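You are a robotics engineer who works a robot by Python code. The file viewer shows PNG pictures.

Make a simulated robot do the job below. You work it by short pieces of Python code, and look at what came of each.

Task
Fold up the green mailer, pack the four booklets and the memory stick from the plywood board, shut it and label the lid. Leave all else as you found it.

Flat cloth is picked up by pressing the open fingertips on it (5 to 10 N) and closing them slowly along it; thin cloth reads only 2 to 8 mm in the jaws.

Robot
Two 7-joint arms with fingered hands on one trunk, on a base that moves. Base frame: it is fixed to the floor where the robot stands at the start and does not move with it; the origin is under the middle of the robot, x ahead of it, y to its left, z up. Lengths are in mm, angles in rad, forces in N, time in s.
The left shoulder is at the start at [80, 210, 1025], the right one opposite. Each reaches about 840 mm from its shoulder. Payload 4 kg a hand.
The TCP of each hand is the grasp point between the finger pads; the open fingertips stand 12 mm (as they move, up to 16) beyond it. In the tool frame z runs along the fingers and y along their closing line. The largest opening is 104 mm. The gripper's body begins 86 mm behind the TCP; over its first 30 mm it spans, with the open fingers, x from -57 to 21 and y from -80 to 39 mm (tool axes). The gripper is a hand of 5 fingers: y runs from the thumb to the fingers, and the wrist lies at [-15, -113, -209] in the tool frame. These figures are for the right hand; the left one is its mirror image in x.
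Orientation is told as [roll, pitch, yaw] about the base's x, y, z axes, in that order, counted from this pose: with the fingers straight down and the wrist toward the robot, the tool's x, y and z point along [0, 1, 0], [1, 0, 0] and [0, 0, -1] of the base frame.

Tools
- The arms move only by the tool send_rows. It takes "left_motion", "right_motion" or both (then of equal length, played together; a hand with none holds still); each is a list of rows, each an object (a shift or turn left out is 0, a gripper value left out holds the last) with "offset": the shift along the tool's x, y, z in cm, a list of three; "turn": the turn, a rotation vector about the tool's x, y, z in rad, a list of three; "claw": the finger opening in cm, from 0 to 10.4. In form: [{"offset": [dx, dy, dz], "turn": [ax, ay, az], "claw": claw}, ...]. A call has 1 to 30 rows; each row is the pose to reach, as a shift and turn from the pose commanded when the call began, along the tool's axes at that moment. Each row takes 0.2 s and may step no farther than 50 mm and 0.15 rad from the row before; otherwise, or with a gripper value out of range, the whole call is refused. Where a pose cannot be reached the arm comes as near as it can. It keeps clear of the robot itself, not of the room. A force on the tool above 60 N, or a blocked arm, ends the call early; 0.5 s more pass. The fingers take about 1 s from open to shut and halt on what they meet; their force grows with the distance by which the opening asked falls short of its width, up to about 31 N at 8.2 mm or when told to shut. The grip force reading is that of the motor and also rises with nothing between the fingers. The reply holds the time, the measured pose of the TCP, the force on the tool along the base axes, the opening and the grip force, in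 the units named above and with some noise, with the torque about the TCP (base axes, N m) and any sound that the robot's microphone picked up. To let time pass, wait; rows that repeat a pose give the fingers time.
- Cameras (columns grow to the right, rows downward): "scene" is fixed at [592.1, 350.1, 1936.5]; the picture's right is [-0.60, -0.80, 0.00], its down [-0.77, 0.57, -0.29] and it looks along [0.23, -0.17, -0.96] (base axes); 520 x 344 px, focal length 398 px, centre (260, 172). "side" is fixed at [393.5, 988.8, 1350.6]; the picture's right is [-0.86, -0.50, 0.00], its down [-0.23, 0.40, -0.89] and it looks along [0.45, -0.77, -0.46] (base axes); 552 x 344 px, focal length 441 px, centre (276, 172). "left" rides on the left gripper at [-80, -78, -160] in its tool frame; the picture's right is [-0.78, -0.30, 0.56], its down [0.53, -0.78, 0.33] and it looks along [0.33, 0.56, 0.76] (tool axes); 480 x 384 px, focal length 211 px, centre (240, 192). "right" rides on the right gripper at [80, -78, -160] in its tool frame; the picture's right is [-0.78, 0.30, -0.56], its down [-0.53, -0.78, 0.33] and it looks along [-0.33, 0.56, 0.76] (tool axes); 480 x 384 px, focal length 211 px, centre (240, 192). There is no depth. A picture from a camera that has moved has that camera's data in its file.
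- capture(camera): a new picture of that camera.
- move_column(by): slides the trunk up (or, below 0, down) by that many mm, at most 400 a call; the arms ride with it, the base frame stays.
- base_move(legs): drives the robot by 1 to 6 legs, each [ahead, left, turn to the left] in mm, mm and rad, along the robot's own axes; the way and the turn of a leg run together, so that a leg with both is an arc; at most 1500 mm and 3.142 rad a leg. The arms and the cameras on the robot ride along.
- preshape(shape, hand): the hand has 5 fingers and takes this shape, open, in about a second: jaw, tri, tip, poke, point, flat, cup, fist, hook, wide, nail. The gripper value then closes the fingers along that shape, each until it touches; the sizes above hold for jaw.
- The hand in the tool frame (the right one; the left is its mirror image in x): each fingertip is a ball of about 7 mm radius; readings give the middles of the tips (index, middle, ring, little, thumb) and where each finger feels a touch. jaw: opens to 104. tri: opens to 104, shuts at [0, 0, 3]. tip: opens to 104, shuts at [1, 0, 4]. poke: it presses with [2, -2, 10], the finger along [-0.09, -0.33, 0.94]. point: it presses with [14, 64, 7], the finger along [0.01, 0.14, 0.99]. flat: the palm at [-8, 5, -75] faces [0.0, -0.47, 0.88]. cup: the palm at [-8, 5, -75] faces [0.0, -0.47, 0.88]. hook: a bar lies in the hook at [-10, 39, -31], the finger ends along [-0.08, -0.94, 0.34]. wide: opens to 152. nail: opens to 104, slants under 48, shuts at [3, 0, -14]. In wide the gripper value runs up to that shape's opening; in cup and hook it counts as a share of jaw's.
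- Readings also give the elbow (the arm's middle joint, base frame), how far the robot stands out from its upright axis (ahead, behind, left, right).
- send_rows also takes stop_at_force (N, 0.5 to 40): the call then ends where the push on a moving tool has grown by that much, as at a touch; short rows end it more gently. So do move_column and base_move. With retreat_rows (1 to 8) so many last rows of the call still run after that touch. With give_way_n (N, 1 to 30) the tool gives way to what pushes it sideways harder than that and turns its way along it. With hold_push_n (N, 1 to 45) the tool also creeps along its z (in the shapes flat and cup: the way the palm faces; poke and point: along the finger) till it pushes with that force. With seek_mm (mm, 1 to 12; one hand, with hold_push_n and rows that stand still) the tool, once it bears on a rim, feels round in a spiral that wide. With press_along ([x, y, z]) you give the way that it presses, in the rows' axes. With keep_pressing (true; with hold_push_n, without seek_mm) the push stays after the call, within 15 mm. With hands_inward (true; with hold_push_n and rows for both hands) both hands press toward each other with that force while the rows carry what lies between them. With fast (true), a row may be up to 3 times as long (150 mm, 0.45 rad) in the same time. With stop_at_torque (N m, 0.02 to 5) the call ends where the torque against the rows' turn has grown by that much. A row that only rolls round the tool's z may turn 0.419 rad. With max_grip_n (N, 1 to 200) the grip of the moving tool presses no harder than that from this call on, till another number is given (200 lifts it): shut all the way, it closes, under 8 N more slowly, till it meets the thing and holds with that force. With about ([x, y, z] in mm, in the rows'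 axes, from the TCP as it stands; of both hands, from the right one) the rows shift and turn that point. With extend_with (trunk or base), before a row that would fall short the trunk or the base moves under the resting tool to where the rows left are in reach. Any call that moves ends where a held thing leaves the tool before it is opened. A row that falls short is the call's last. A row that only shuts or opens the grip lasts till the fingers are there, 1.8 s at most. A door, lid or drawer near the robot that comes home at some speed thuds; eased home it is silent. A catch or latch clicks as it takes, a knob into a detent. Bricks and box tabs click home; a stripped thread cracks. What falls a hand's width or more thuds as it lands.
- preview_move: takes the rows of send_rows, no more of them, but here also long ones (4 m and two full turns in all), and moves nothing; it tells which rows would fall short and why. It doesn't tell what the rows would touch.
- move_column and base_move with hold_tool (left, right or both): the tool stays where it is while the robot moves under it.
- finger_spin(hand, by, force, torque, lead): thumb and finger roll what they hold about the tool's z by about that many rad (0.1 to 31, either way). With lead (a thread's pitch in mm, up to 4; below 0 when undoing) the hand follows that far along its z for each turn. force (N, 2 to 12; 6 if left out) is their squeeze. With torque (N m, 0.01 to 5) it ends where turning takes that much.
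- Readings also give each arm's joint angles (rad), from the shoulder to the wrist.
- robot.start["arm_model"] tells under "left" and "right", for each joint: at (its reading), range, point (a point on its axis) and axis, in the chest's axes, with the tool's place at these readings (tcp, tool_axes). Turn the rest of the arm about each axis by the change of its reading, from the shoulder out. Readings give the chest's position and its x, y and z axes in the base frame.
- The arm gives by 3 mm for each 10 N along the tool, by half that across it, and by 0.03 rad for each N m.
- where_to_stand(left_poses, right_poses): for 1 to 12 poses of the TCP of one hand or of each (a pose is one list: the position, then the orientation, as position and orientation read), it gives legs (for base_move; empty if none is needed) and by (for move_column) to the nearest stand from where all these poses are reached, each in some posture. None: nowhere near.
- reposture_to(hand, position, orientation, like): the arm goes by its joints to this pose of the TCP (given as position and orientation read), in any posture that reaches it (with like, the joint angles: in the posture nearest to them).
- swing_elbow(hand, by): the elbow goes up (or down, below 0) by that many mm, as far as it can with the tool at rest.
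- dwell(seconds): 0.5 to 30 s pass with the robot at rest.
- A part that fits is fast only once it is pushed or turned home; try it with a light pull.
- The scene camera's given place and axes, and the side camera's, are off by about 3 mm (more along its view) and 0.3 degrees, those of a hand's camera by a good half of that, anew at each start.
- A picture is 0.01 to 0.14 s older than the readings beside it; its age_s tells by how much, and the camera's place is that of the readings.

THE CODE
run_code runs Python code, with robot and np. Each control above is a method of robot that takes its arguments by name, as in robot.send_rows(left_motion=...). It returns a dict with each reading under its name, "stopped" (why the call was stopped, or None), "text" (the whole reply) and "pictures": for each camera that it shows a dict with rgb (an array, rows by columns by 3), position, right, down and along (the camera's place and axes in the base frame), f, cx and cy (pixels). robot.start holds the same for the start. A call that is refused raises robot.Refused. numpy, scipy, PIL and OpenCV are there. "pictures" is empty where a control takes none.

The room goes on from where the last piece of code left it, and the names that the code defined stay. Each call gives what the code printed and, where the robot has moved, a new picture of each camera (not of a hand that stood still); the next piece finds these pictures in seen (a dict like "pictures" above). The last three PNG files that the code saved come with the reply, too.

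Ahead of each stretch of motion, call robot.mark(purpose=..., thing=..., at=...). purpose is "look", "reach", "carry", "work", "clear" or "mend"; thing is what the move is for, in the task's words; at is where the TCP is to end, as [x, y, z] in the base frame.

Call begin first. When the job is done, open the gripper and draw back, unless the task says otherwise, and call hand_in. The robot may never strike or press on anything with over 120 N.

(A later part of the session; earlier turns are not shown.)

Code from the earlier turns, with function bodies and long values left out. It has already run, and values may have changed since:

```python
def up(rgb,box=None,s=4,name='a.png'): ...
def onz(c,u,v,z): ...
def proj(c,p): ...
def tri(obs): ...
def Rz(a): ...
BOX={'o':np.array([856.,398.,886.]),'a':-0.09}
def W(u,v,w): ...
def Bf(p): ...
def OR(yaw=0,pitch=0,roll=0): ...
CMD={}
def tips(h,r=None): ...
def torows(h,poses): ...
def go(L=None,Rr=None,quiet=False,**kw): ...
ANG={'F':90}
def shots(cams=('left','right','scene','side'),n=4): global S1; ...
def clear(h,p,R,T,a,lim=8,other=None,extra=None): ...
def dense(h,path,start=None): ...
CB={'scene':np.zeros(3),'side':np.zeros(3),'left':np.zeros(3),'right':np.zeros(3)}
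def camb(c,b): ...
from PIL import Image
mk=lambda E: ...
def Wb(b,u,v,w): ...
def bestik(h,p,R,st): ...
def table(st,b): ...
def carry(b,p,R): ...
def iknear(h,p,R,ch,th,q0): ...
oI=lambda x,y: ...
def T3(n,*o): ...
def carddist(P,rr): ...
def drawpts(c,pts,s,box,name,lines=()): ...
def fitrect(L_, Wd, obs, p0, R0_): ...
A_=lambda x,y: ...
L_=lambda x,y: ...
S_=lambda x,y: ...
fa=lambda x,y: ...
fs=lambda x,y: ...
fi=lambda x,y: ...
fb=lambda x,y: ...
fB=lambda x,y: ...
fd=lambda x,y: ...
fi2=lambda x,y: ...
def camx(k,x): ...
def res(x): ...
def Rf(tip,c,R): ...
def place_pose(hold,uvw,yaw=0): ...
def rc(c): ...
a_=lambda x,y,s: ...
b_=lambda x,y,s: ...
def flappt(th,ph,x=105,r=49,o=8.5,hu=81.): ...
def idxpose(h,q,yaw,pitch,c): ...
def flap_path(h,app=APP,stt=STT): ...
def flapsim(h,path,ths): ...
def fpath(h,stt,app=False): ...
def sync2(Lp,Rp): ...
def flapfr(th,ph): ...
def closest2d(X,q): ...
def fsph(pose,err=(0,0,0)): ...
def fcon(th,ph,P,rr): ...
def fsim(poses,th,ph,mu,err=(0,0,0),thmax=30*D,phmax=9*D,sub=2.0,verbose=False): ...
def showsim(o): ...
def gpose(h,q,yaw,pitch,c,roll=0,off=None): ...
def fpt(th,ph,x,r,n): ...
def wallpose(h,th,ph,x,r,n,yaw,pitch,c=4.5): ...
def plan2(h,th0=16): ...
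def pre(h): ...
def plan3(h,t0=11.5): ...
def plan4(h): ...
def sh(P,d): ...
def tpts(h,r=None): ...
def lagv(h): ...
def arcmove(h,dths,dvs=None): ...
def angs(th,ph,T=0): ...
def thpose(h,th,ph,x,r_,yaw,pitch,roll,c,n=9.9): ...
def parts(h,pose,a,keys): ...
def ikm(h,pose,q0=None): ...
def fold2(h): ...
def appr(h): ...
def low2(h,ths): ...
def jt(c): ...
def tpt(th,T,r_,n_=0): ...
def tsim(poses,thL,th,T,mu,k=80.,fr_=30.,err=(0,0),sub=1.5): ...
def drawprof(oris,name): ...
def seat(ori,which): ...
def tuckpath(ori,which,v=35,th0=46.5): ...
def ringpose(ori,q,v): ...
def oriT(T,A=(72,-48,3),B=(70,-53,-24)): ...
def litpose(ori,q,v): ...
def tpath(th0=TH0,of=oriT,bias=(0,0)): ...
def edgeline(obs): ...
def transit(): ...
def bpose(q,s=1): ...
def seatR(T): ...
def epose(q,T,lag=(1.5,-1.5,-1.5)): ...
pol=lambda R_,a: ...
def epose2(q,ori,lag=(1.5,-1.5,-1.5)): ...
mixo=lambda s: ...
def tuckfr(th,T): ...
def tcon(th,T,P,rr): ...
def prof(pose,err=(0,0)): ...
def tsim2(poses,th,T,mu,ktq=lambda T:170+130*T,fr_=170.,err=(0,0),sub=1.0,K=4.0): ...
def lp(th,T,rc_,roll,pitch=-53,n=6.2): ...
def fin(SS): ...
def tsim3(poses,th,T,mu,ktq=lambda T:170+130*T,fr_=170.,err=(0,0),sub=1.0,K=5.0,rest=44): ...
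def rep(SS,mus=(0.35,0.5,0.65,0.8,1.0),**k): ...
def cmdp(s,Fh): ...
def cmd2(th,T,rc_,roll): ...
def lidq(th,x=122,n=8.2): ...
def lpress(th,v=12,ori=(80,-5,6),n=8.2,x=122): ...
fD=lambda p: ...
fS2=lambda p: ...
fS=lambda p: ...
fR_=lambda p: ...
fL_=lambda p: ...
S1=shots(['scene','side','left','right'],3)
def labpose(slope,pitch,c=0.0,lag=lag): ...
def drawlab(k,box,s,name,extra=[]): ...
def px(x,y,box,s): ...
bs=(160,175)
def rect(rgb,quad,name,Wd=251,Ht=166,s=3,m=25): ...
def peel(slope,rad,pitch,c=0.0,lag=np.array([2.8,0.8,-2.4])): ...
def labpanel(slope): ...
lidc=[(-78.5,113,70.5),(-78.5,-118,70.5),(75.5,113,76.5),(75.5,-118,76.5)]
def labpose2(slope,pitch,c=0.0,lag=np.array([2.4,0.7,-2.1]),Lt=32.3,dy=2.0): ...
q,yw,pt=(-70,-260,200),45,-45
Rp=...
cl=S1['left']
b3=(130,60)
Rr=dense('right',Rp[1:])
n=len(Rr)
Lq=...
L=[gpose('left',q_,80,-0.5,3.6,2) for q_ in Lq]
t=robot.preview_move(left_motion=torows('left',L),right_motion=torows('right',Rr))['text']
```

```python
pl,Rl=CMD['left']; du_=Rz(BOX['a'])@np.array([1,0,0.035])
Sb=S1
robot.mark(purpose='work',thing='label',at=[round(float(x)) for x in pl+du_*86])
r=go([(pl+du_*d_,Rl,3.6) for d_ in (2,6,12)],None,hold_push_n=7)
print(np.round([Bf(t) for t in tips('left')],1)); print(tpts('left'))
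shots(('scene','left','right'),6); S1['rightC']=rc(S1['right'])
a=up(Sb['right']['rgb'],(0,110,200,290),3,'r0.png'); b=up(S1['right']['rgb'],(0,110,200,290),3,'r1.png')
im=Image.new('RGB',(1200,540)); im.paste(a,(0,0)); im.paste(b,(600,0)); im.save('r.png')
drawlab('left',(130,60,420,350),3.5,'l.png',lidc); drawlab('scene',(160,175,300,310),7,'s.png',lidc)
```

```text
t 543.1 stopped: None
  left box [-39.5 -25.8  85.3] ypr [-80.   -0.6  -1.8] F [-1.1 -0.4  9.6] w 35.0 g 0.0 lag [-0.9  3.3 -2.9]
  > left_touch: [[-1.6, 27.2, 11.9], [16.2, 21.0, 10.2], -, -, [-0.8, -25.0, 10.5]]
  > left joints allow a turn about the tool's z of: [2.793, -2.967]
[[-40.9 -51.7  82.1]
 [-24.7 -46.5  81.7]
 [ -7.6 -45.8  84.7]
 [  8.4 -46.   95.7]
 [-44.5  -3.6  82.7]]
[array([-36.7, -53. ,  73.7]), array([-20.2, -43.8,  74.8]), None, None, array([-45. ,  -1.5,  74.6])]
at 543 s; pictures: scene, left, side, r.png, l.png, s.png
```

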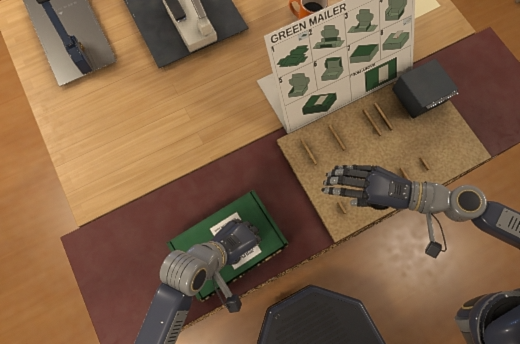

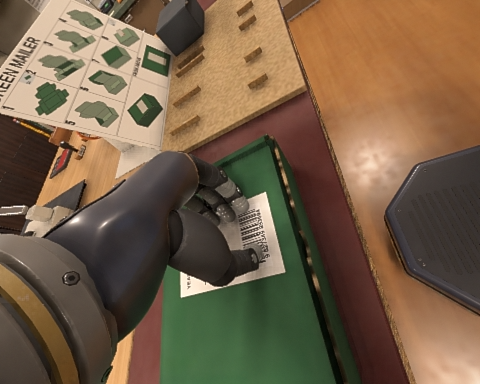

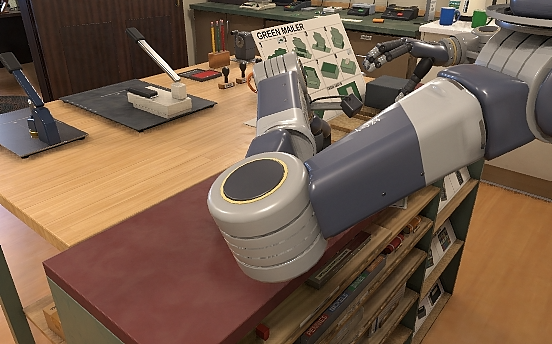

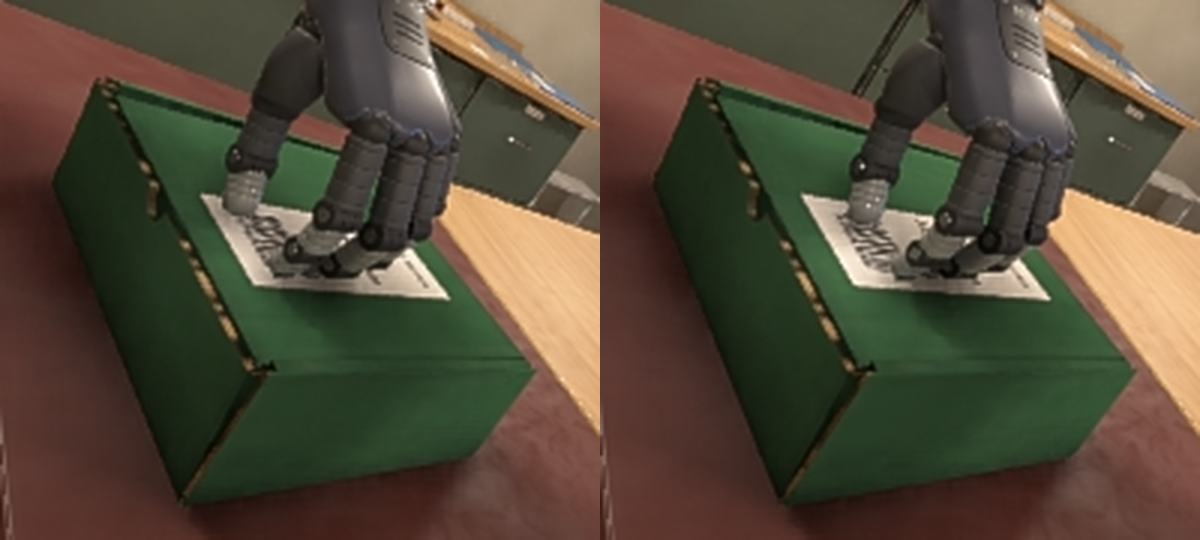

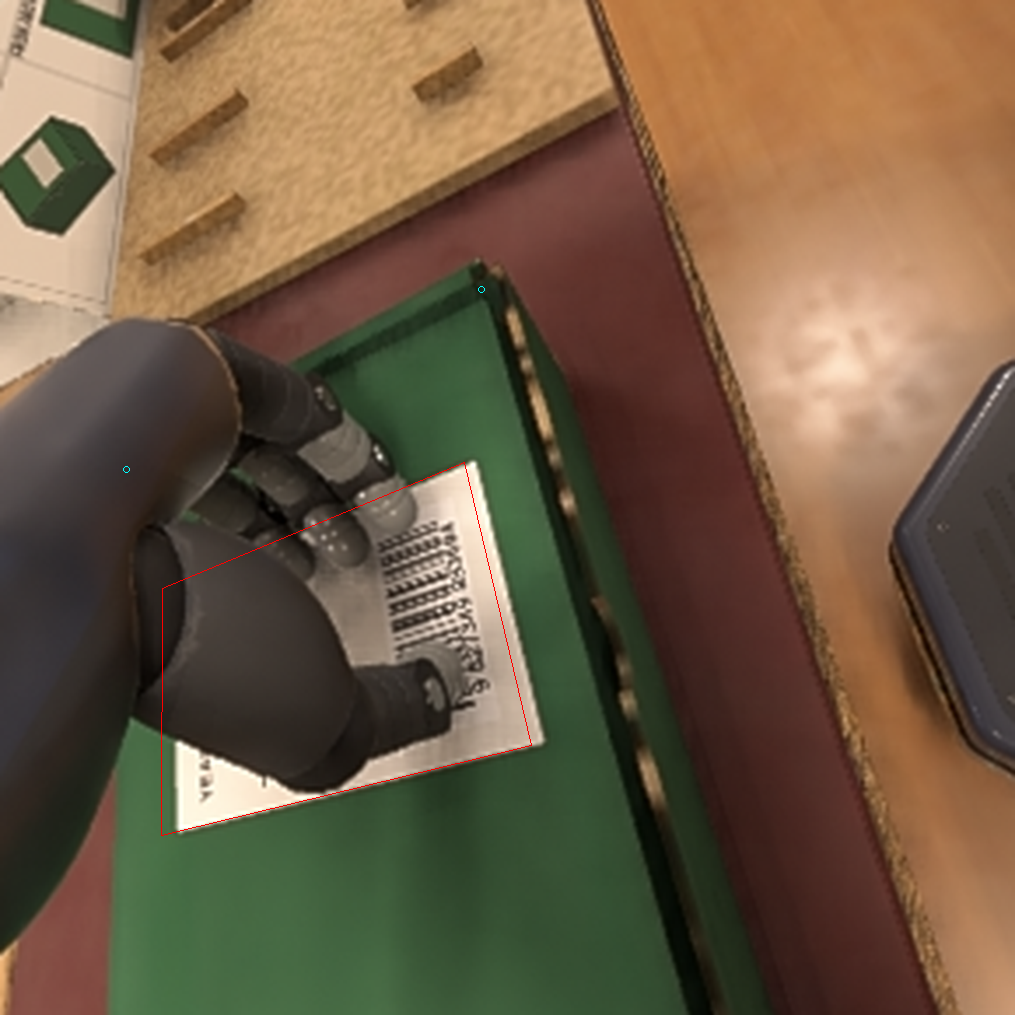

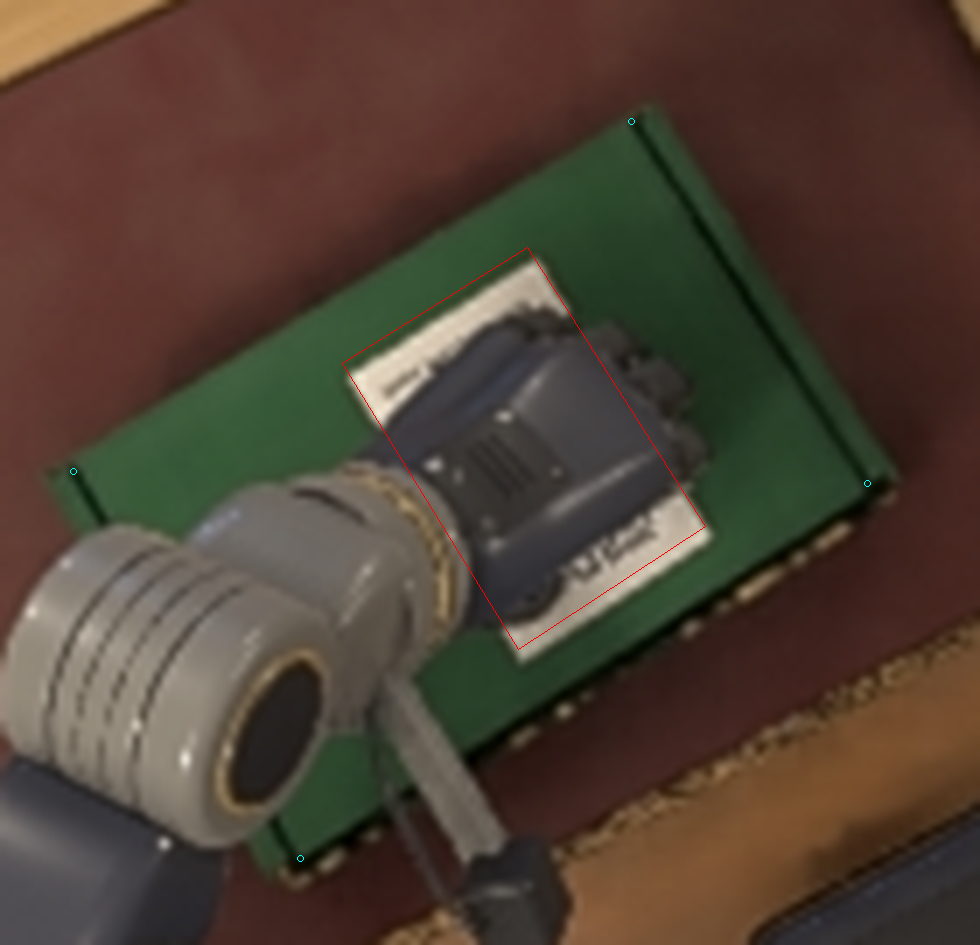

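```python
pl,Rl=CMD['left']
r=go([(pl+du_*d_,Rl,3.6) for d_ in (6,14,22,30,38,46,54,62,69,74,76)],None,hold_push_n=10)
print(np.round([Bf(t) for t in tips('left')],1)); print(tpts('left'))
shots(('scene','left','right'),6); S1['rightC']=rc(S1['right'])
a=up(Sb['right']['rgb'],(0,110,200,290),3,'r0.png'); b=up(S1['right']['rgb'],(0,110,200,290),3,'r1.png')
im=Image.new('RGB',(1200,540)); im.paste(a,(0,0)); im.paste(b,(600,0)); im.save('r.png')
drawlab('left',(150,60,440,350),3.5,'l.png',lidc); drawlab('scene',(160,175,300,310),7,'s.png',lidc)
pl,Rl=CMD['left']
for q,yw,pt in [((-10,210,220),-60,-10),((-20,230,220),-55,-15),((0,220,210),-70,-10)]:
    P=dense('left',[(pl+[0,0,14],Rl,4.2),(pl+Rz(BOX['a'])@np.array([-5,25,55]),Rl,5.5),(W(*q),OR(yw,pt,0),9.0)])
    print(q,len(P),robot.preview_move(left_motion=torows('left',P))['text'].split('\n')[0][:160])
```

```text
t 545.7 stopped: None
  left box [ 34.9 -26.8  86.2] ypr [-80.3  -1.   -1.8] F [-4.3 -0.6 10.4] w 35.9 g 0.0 lag [ 0.6  4.2 -3.2]
  > left_touch: [-, [14.0, 23.6, 11.9], -, -, [-1.4, -29.2, 12.5]]
  > left joints allow a turn about the tool's z of: [2.269, -3.491]
[[ 33.4 -52.7  83.2]
 [ 49.7 -50.   82.7]
 [ 66.7 -47.   85.7]
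 [ 82.7 -47.2  96.8]
 [ 30.3  -1.1  82.7]]
[None, array([ 52.3, -48. ,  74.3]), None, None, array([28.3,  1.5, 73.3])]
(-10, 210, 220) 8 every row is in reach
(-20, 230, 220) 9 every row is in reach
(0, 220, 210) 8 every row is in reach
at 546 s; pictures: scene, left, side, r.png, l.png, s.png
```

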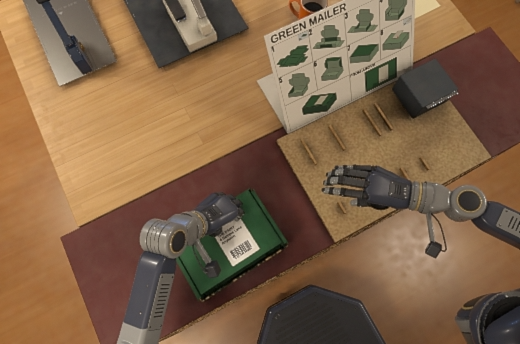

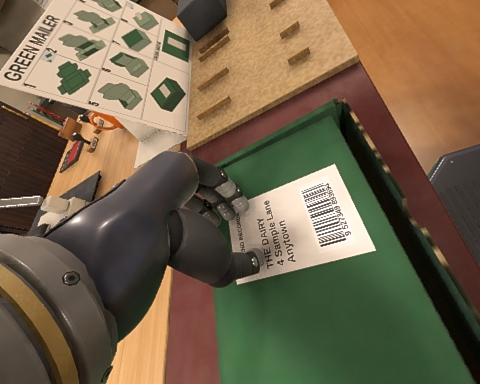

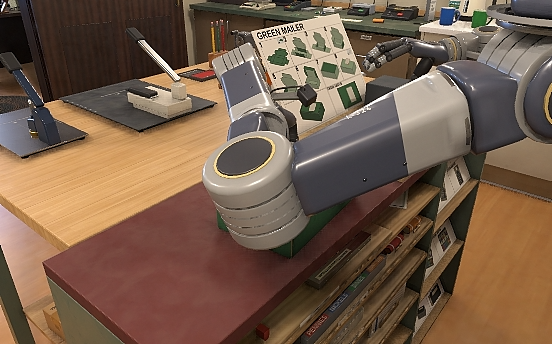

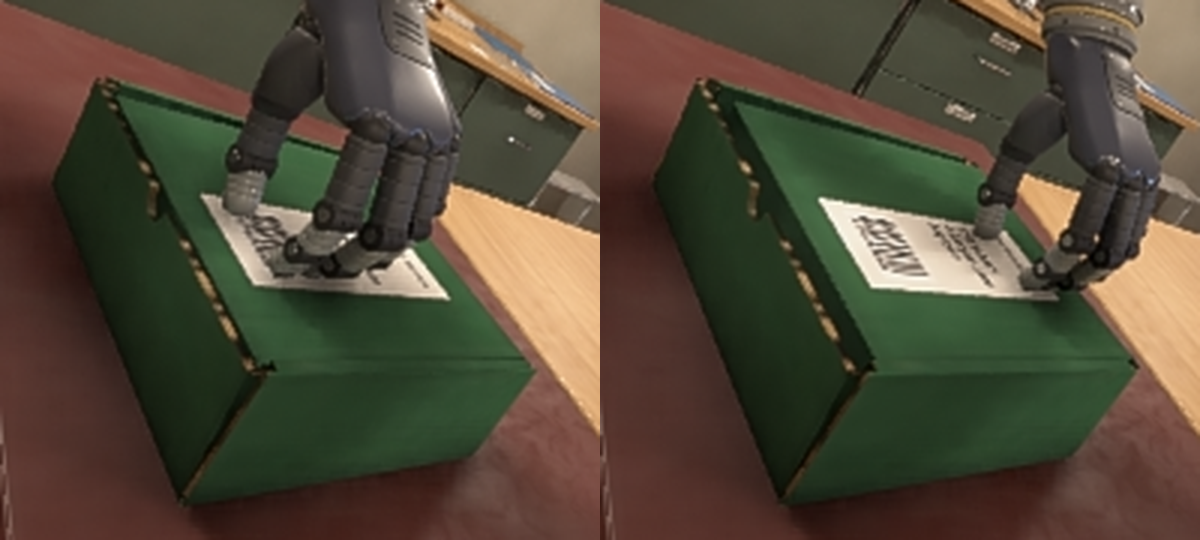

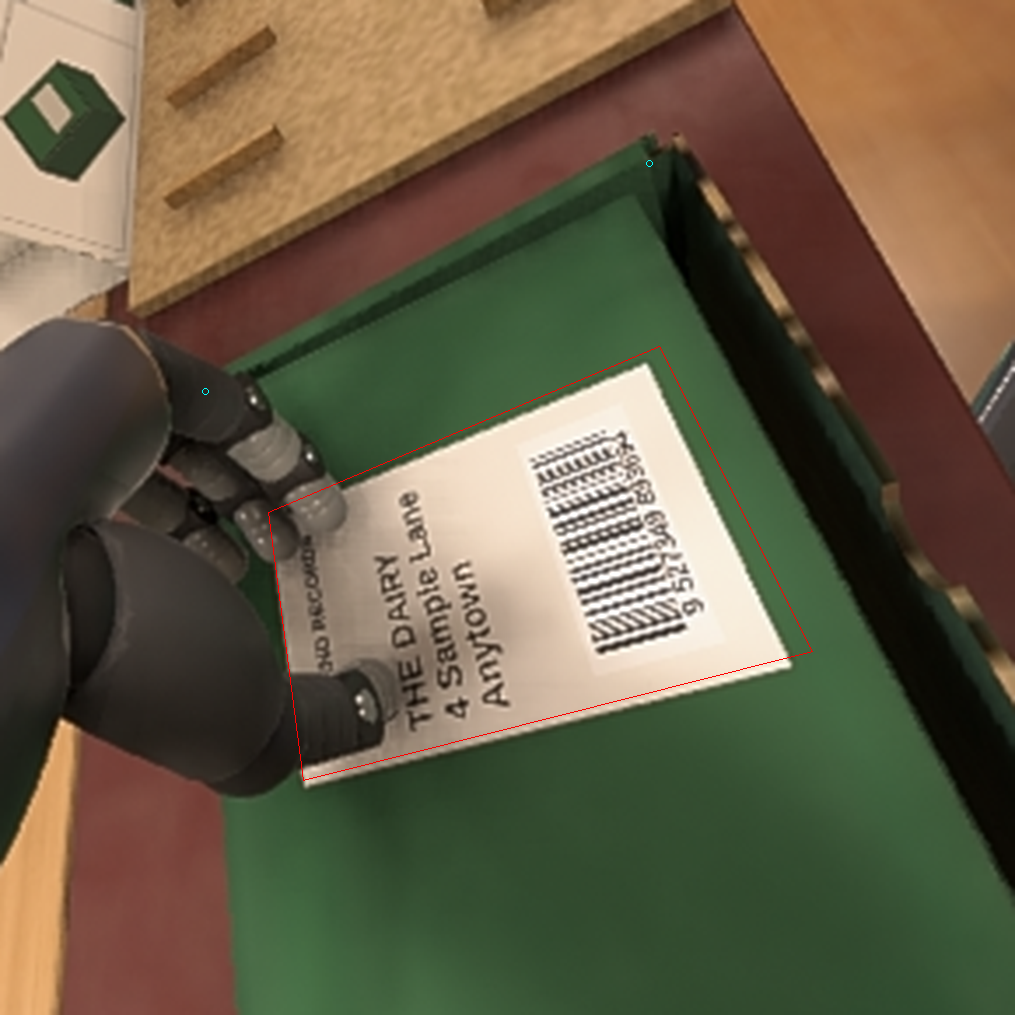

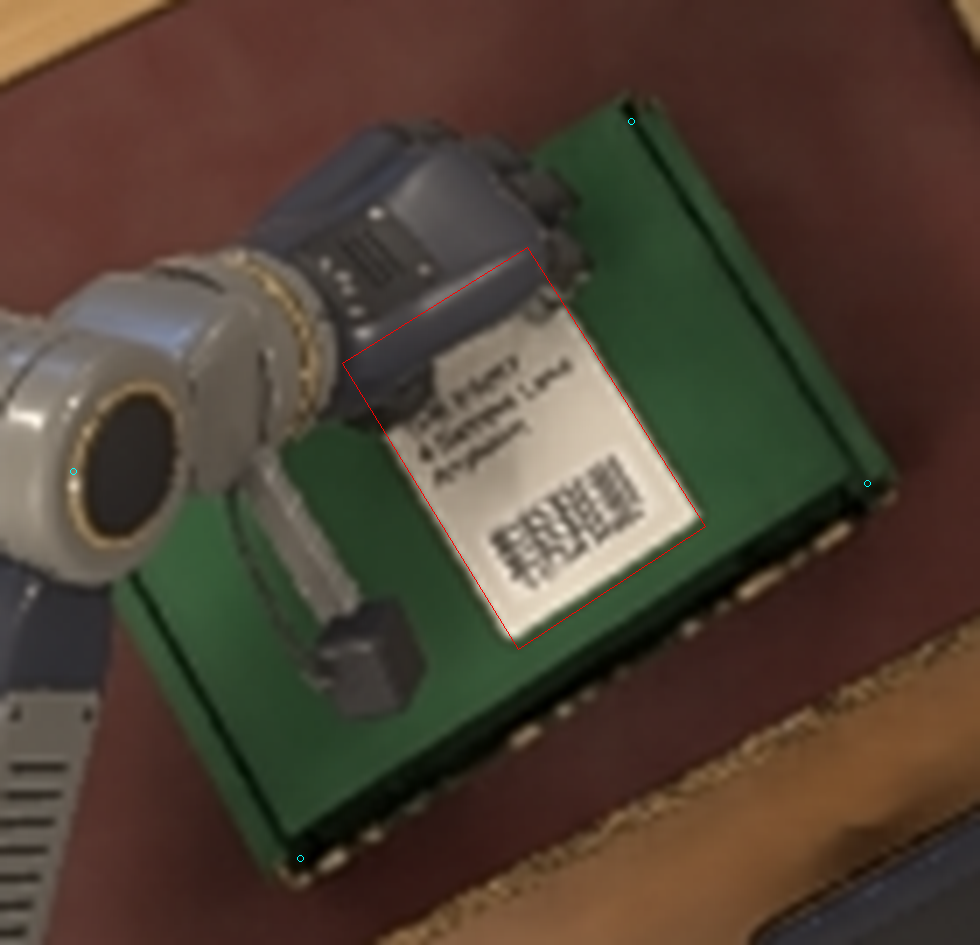

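```python
pl,Rl=CMD['left']
robot.mark(purpose='mend',thing='lid',at=[round(float(x)) for x in pl-du_*22])
r=go([(pl-du_*d_,Rl,3.6) for d_ in (3,7,12,17,22)],None,hold_push_n=9)
print(np.round([Bf(t) for t in tips('left')],1)); print(tpts('left'))
shots(('scene','left','right'),6); S1['rightC']=rc(S1['right'])
a=up(Sb['right']['rgb'],(0,110,200,290),3,'r0.png'); b=up(S1['right']['rgb'],(0,110,200,290),3,'r1.png')
im=Image.new('RGB',(1200,540)); im.paste(a,(0,0)); im.paste(b,(600,0)); im.save('r.png')
drawlab('left',(150,60,440,350),3.5,'l.png',lidc); drawlab('scene',(160,175,300,310),7,'s.png',lidc)
```

```text
t 547.1 stopped: None
  left box [ 18.  -25.6  84.6] ypr [-79.8  -1.   -1.4] F [ 2.8 -0.9  8.8] w 36.2 g 0.1 lag [-4.5  3.  -2.6]
  > left_touch: [-, [15.0, 24.4, 11.4], -, -, [-3.9, -29.6, 11.6]]
  > left joints allow a turn about the tool's z of: [2.443, -3.316]
[[ 16.8 -51.5  81.6]
 [ 33.1 -49.3  81.2]
 [ 50.  -45.5  84.4]
 [ 65.8 -45.6  95.5]
 [ 13.2   0.1  81.1]]
[None, array([ 36.8, -47.2,  73.3]), None, None, array([ 8.7,  2.6, 72.6])]
at 547 s; pictures: scene, left, side, r.png, l.png, s.png
```

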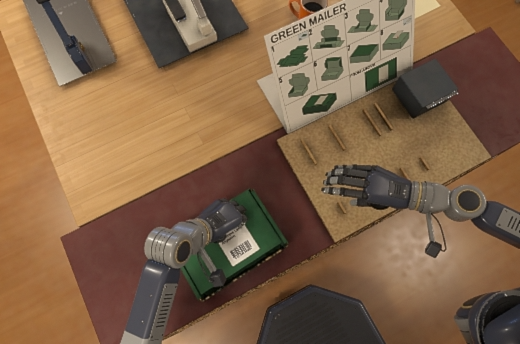

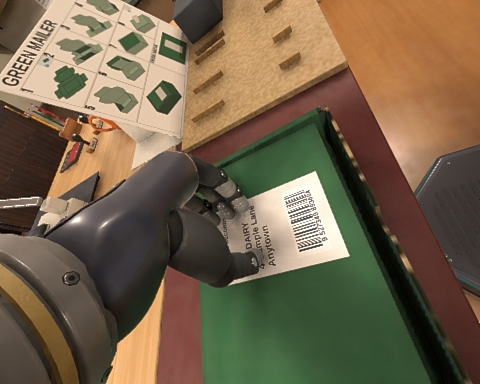

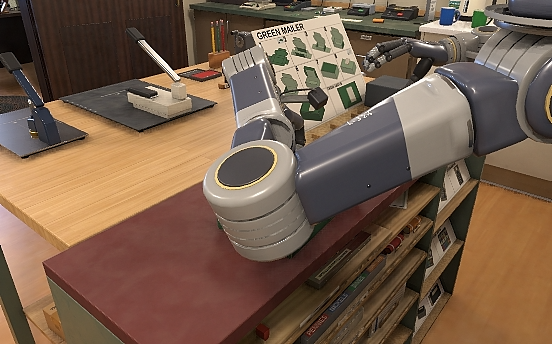

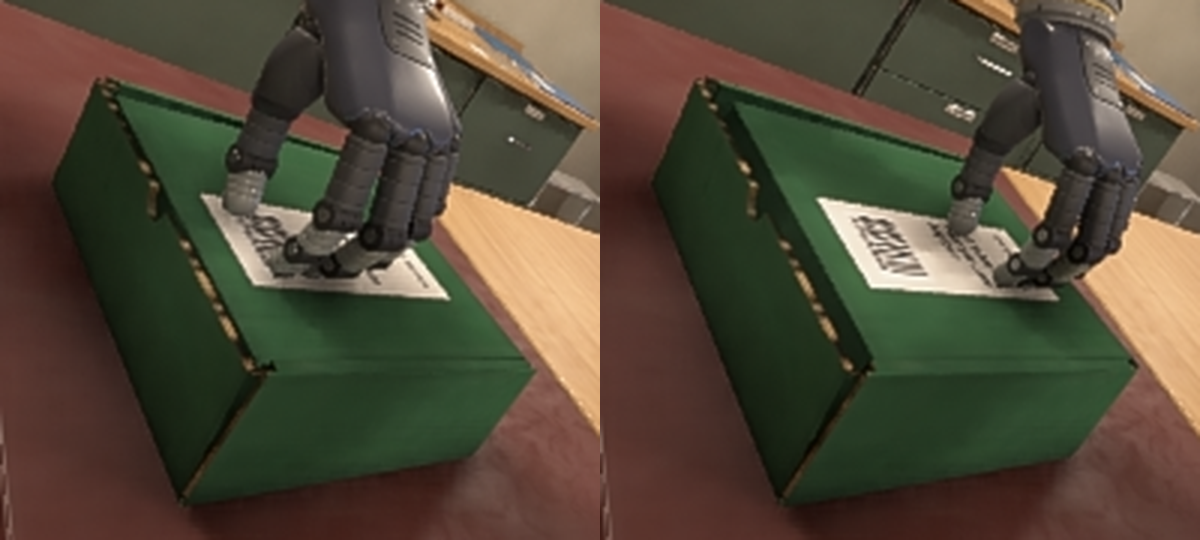

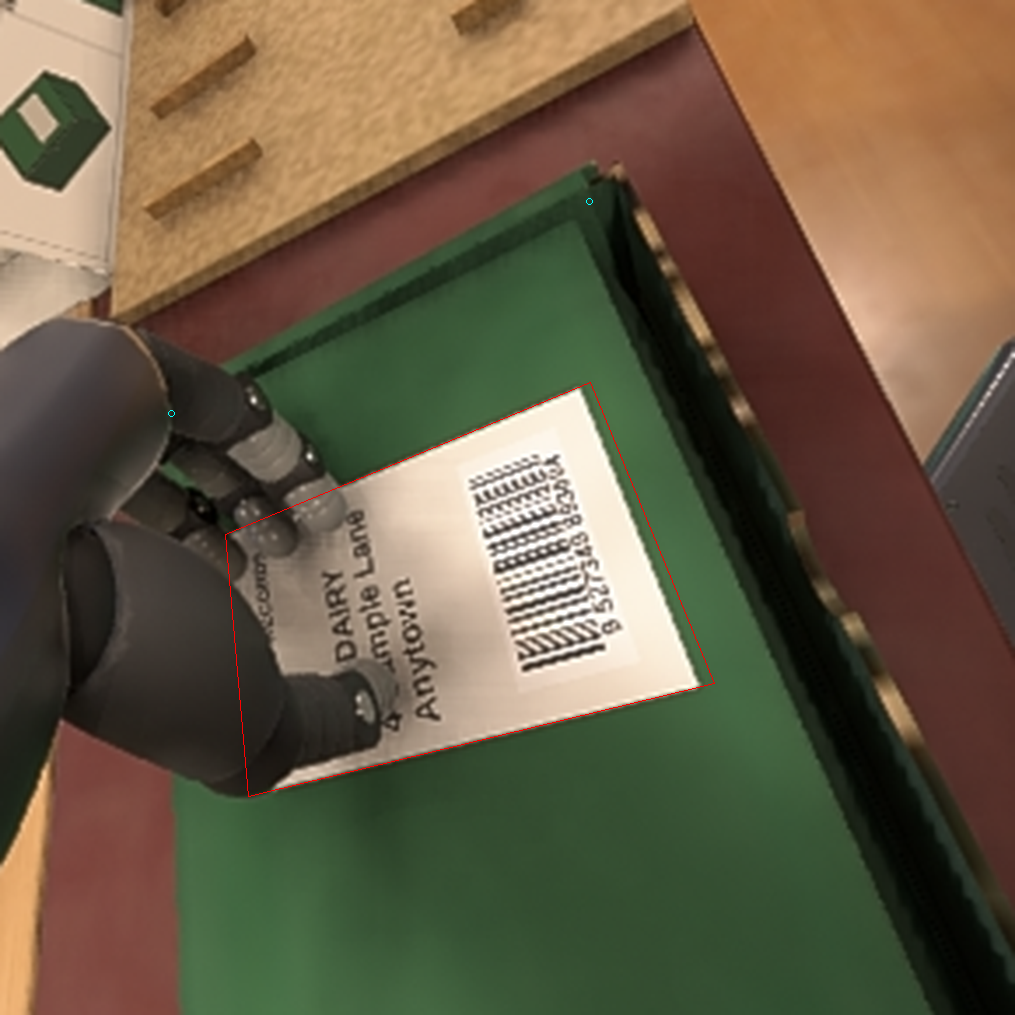

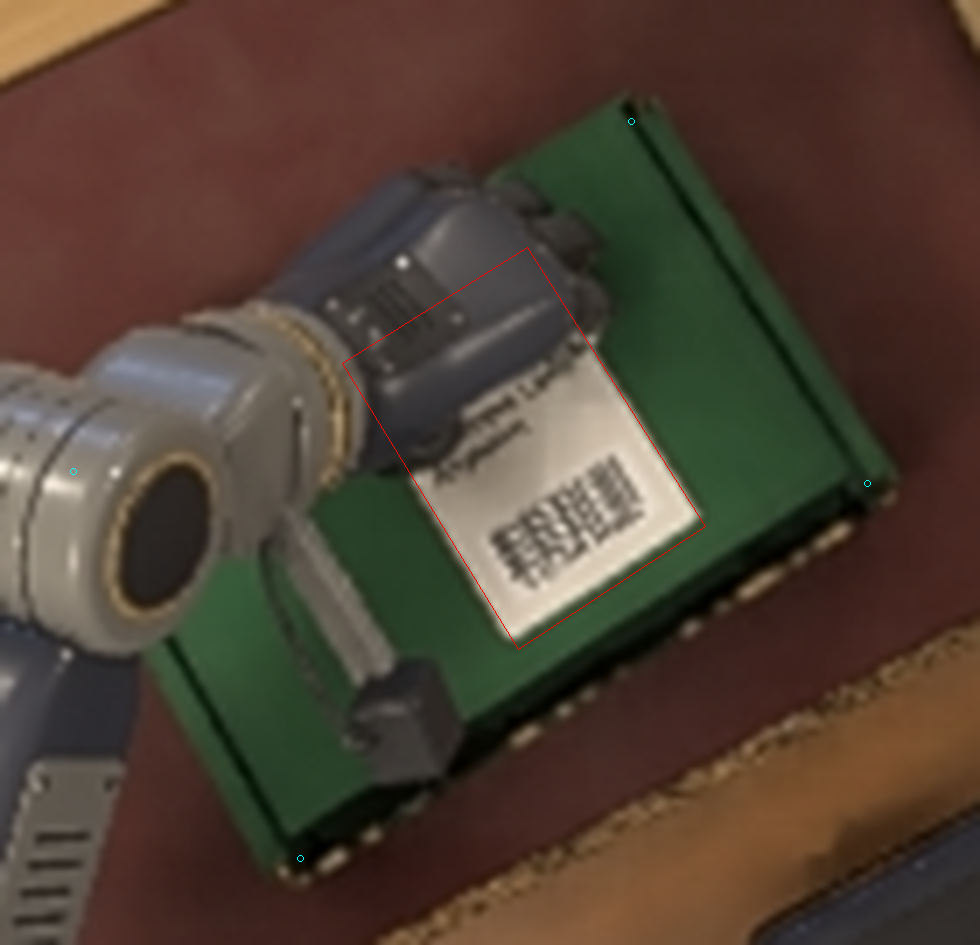

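```python
def tipsb(P): return np.round([Bf(P[0]+P[1]@(t*[-1,1,1])) for t in jt(P[2])],1)
hk=lambda q: gpose('left',q,80,1.5,3.6,19)
print(tipsb(hk((76,-8,84.3))))
path=[gpose('left',(18,-51,90),80,-0.5,3.6,2),gpose('left',(34,-40,97),80,0,3.6,7),gpose('left',(58,-22,100),80,1,3.6,14),hk((76,-9,95))]
P=dense('left',path); print(len(P))
print(robot.preview_move(left_motion=torows('left',P+[hk((76,-8,82)),hk((60,-8,81))]))['text'])
for a in P: print(clear('left',a[0],a[1],jt(3.6),ANG,lim=8))
```

```text
[[ 76.   -8.   84.3]
 [ 91.7  -5.2  78.4]
 [108.2  -3.1  76.9]
 [126.3  -1.6  82.8]
 [ 73.2  42.7  84.6]]
4
every row is in reach
left fingertips at the last pose, as now bent (base frame): [[803.0, 328.0, 961.0], [819.0, 329.0, 956.0], [836.0, 331.0, 954.0], [854.0, 331.0, 960.0], [803.0, 379.0, 962.0]]
{'mid3/lid': 7, 'th3/lid': 7}
{}
{}
{}
at 547 s; pictures: scene, side
```

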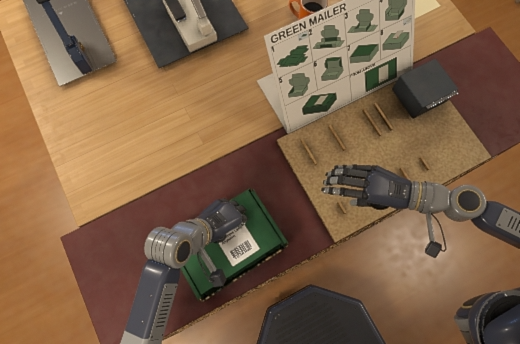

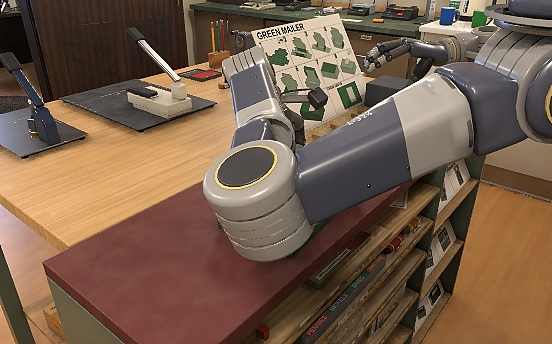

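```python
hk=lambda q: gpose('left',q,80,1.5,4.0,19)
path=[gpose('left',(17,-53,90),80,-0.5,4.0,2),gpose('left',(34,-42,98),80,0,4.0,7),gpose('left',(58,-24,101),80,1,4.0,14),hk((76,-9,96))]
robot.mark(purpose='mend',thing='lid',at=[round(float(x)) for x in hk((76,-8,84))[0]])
r=go(dense('left',path),None)
print(np.round([Bf(t) for t in tips('left')],1))
shots(('scene','left','right'),6); S1['rightC']=rc(S1['right'])
a=up(Sb['right']['rgb'],(0,110,220,290),2.8,'r0.png'); b=up(S1['right']['rgb'],(0,110,220,290),2.8,'r1.png')
im=Image.new('RGB',(1232,504)); im.paste(a,(0,0)); im.paste(b,(616,0)); im.save('r.png')
drawlab('left',(170,60,480,384),3.2,'l.png',lidc); drawlab('scene',(160,175,300,310),7,'s.png',lidc)
```

```text
t 548.4 stopped: None
  left box [81.2 14.9 98.3] ypr [-79.9   1.4 -19. ] F [-0.5 -0.1  0.1] w 40.1 g 0.0 lag [-3.1  3.6 -0.1]
  > left joints allow a turn about the tool's z of: [0.698, -3.142]
[[ 79.5 -12.8  96.2]
 [ 94.2 -10.6  90.3]
 [111.9  -7.2  88. ]
 [129.8  -6.5  95.4]
 [ 75.7  41.7  95.8]]
at 548 s; pictures: scene, left, side, r.png, l.png, s.png
```

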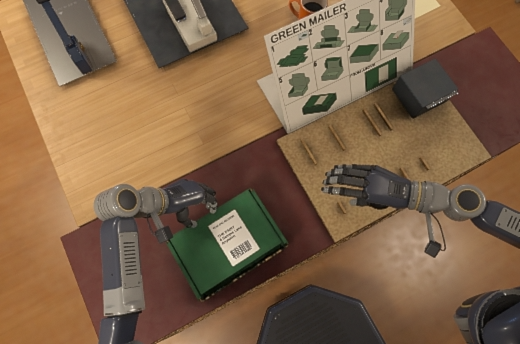

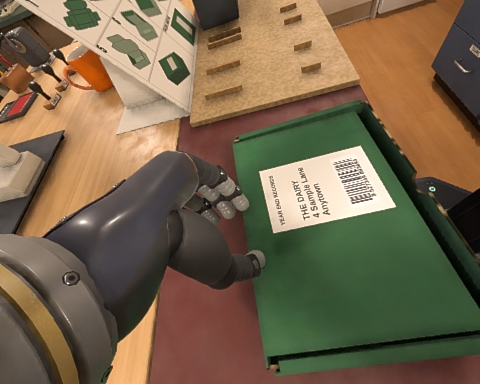

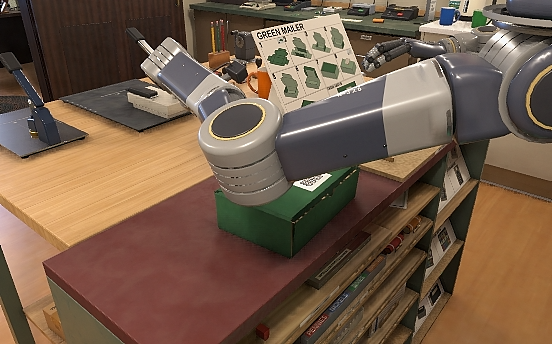

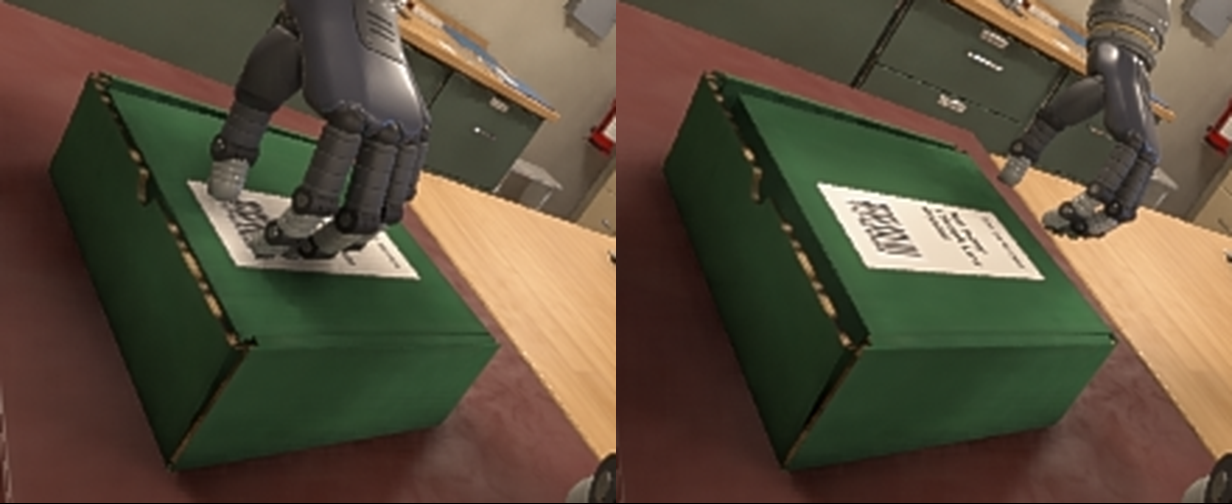

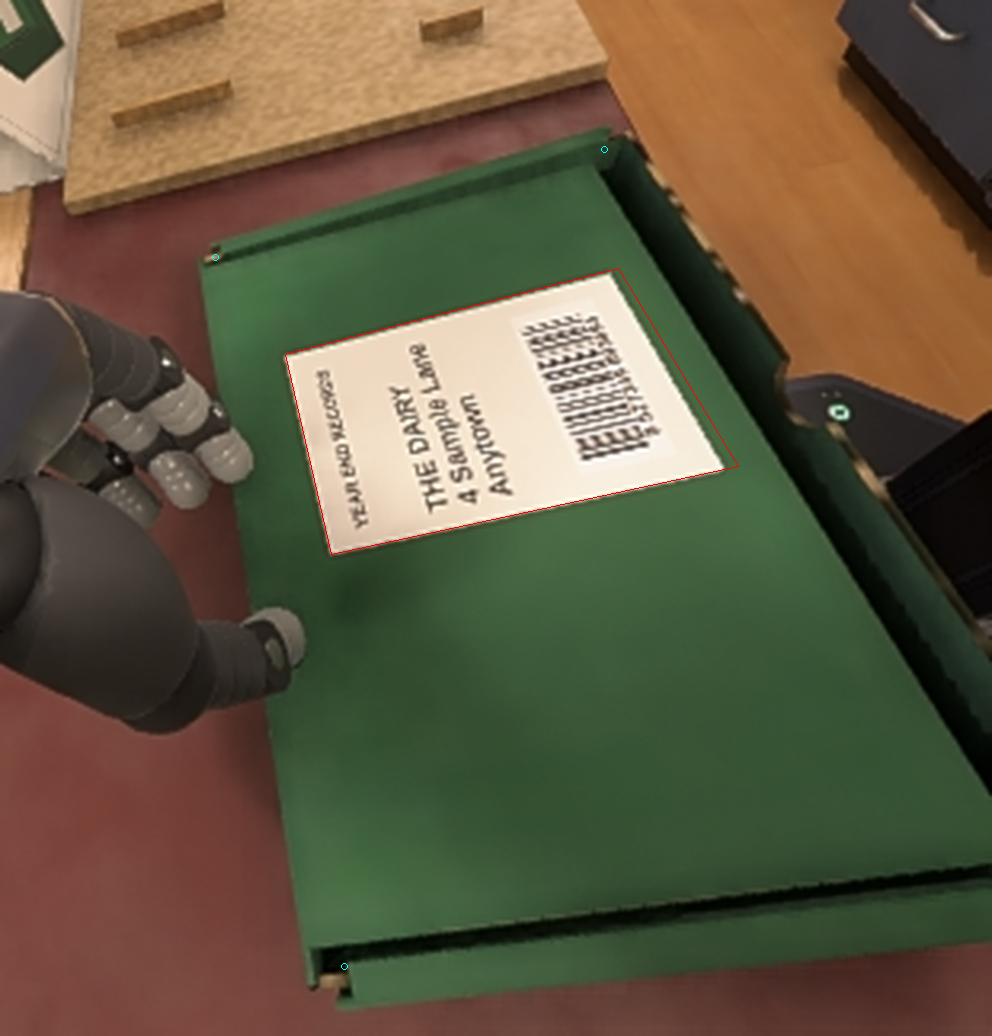

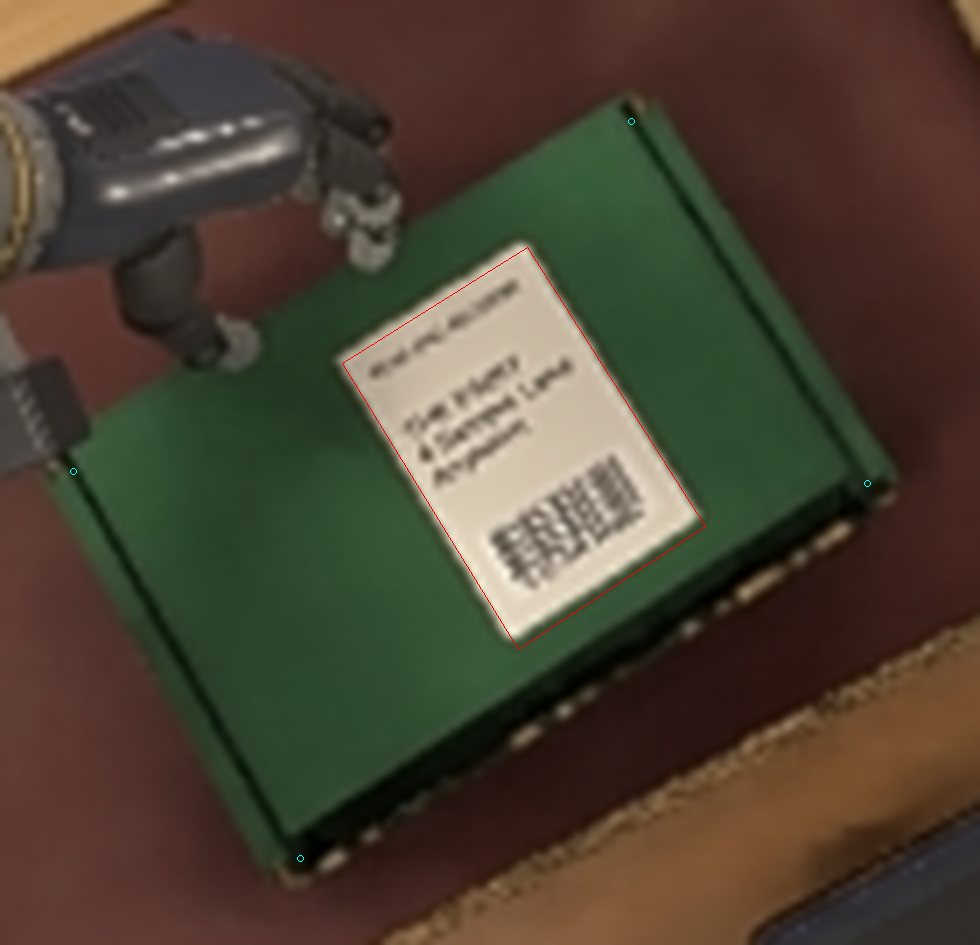

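```python
cs=camb(S1['scene'],CB['scene']); cl=S1['left']; cr=S1['rightC']; b4=(170,60)
for n,(x,y) in [('BR',(200,266)),('mid',(238,520)),('mid2',(268,720)),('BL',(307,950)),('side BR',(210,245)),('side BL',(340,1005))]:
    print(n,np.round(Bf(onz(cl,*px(x,y,b4,3.2),881+76.3)),1))
p,e=tri([(cl,*px(594,165,b4,3.2)),(cs,*px(851,475,bs,7))]); print('lid FR',np.round(Bf(p),1),e)
p,e=tri([(cl,*px(200,266,b4,3.2)),(cs,*px(618,98,bs,7))]); print('lid BR',np.round(Bf(p),1),e)
p,e=tri([(cl,*px(724,468,b4,3.2)),(cs,*px(511,641,bs,7))]); print('lab NL',np.round(Bf(p),1),e)
p,e=tri([(cl,*px(332,553,b4,3.2)),(cs,*px(337,357,bs,7))]); print('lab FL',np.round(Bf(p),1),e)
print('index in left cam',proj(cl,tips('left')[0]),px(229,458,b4,3.2),'middle',proj(cl,tips('left')[1]),px(186,485,b4,3.2))
```

```text
BR [  82.5 -116.4   76.3]
mid [83.7 -3.  76.3]
mid2 [84.2 57.6 76.3]
BL [ 83.7 109.1  76.3]
side BR [  76.9 -126.2   76.3]
side BL [ 78.1 119.8  76.3]
lid FR [ -73.2 -114.5   68.3] [array([-0.4, -0.1]), array([-0. ,  0.2])]
lid BR [  84.5 -118.8   74.4] [array([-1.1,  0.1]), array([0.3, 0.5])]
lab NL [-56.2  15.2  72.9] [array([0.4, 0.2]), array([ 0. , -0.1])]
lab FL [57.5 15.8 81.1] [array([-1.5, -0.3]), array([0.1, 0.6])]
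index in left cam [241.4 204.7] (241.0625, 202.625) middle [229.3 212.6] (227.625, 211.0625)
at 548 s; pictures: none, as the robot has not moved
```

```python
pl,Rl=CMD['left']; eu=Rz(BOX['a'])@np.array([1.,0,0]); dn=np.array([0,0,-1.])
rows=[(pl+dn*5,Rl,4.0),(pl+dn*8,Rl,4.0),(pl+dn*8,Rl,4.0),(pl+dn*8,Rl,4.0)]+[(pl+dn*8-eu*d_,Rl,4.0) for d_ in (2,4,6,8,10,11,11)]
r=go(rows,None,hold_push_n=8,press_along=[float(x) for x in Rl.T@dn])
print(np.round([Bf(t) for t in tips('left')],1)); print(tpts('left'))
shots(('scene','left','right'),6); S1['rightC']=rc(S1['right'])
a=up(Sb['right']['rgb'],(0,110,220,290),2.8,'r0.png'); b=up(S1['right']['rgb'],(0,110,220,290),2.8,'r1.png')
im=Image.new('RGB',(1232,504)); im.paste(a,(0,0)); im.paste(b,(616,0)); im.save('r.png')
drawlab('left',(170,60,480,384),3.2,'l.png',lidc); drawlab('scene',(160,175,300,310),7,'s.png',lidc)
```

```text
t 550.9 stopped: None
  left box [71.6 15.1 86.2] ypr [-79.9   1.9 -18.5] F [ 4.5 -0.4  6.6] w 39.8 g 0.0 lag [-4.5  3.4 -2. ]
  > left_touch: [[-1.9, 28.2, 12.2], [7.3, 26.1, 11.6], -, -, [6.2, -30.2, 11.5]]
  > left joints allow a turn about the tool's z of: [0.698, -3.316]
[[ 70.  -12.6  83.8]
 [ 84.7 -10.3  78. ]
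 [102.5  -6.9  75.9]
 [120.3  -6.3  83.4]
 [ 66.2  41.9  84. ]]
[array([ 70.9, -13.3,  74.3]), array([79.3, -9.6, 72. ]), None, None, array([68.4, 45.6, 74.4])]
at 551 s; pictures: scene, left, side, r.png, l.png, s.png
```

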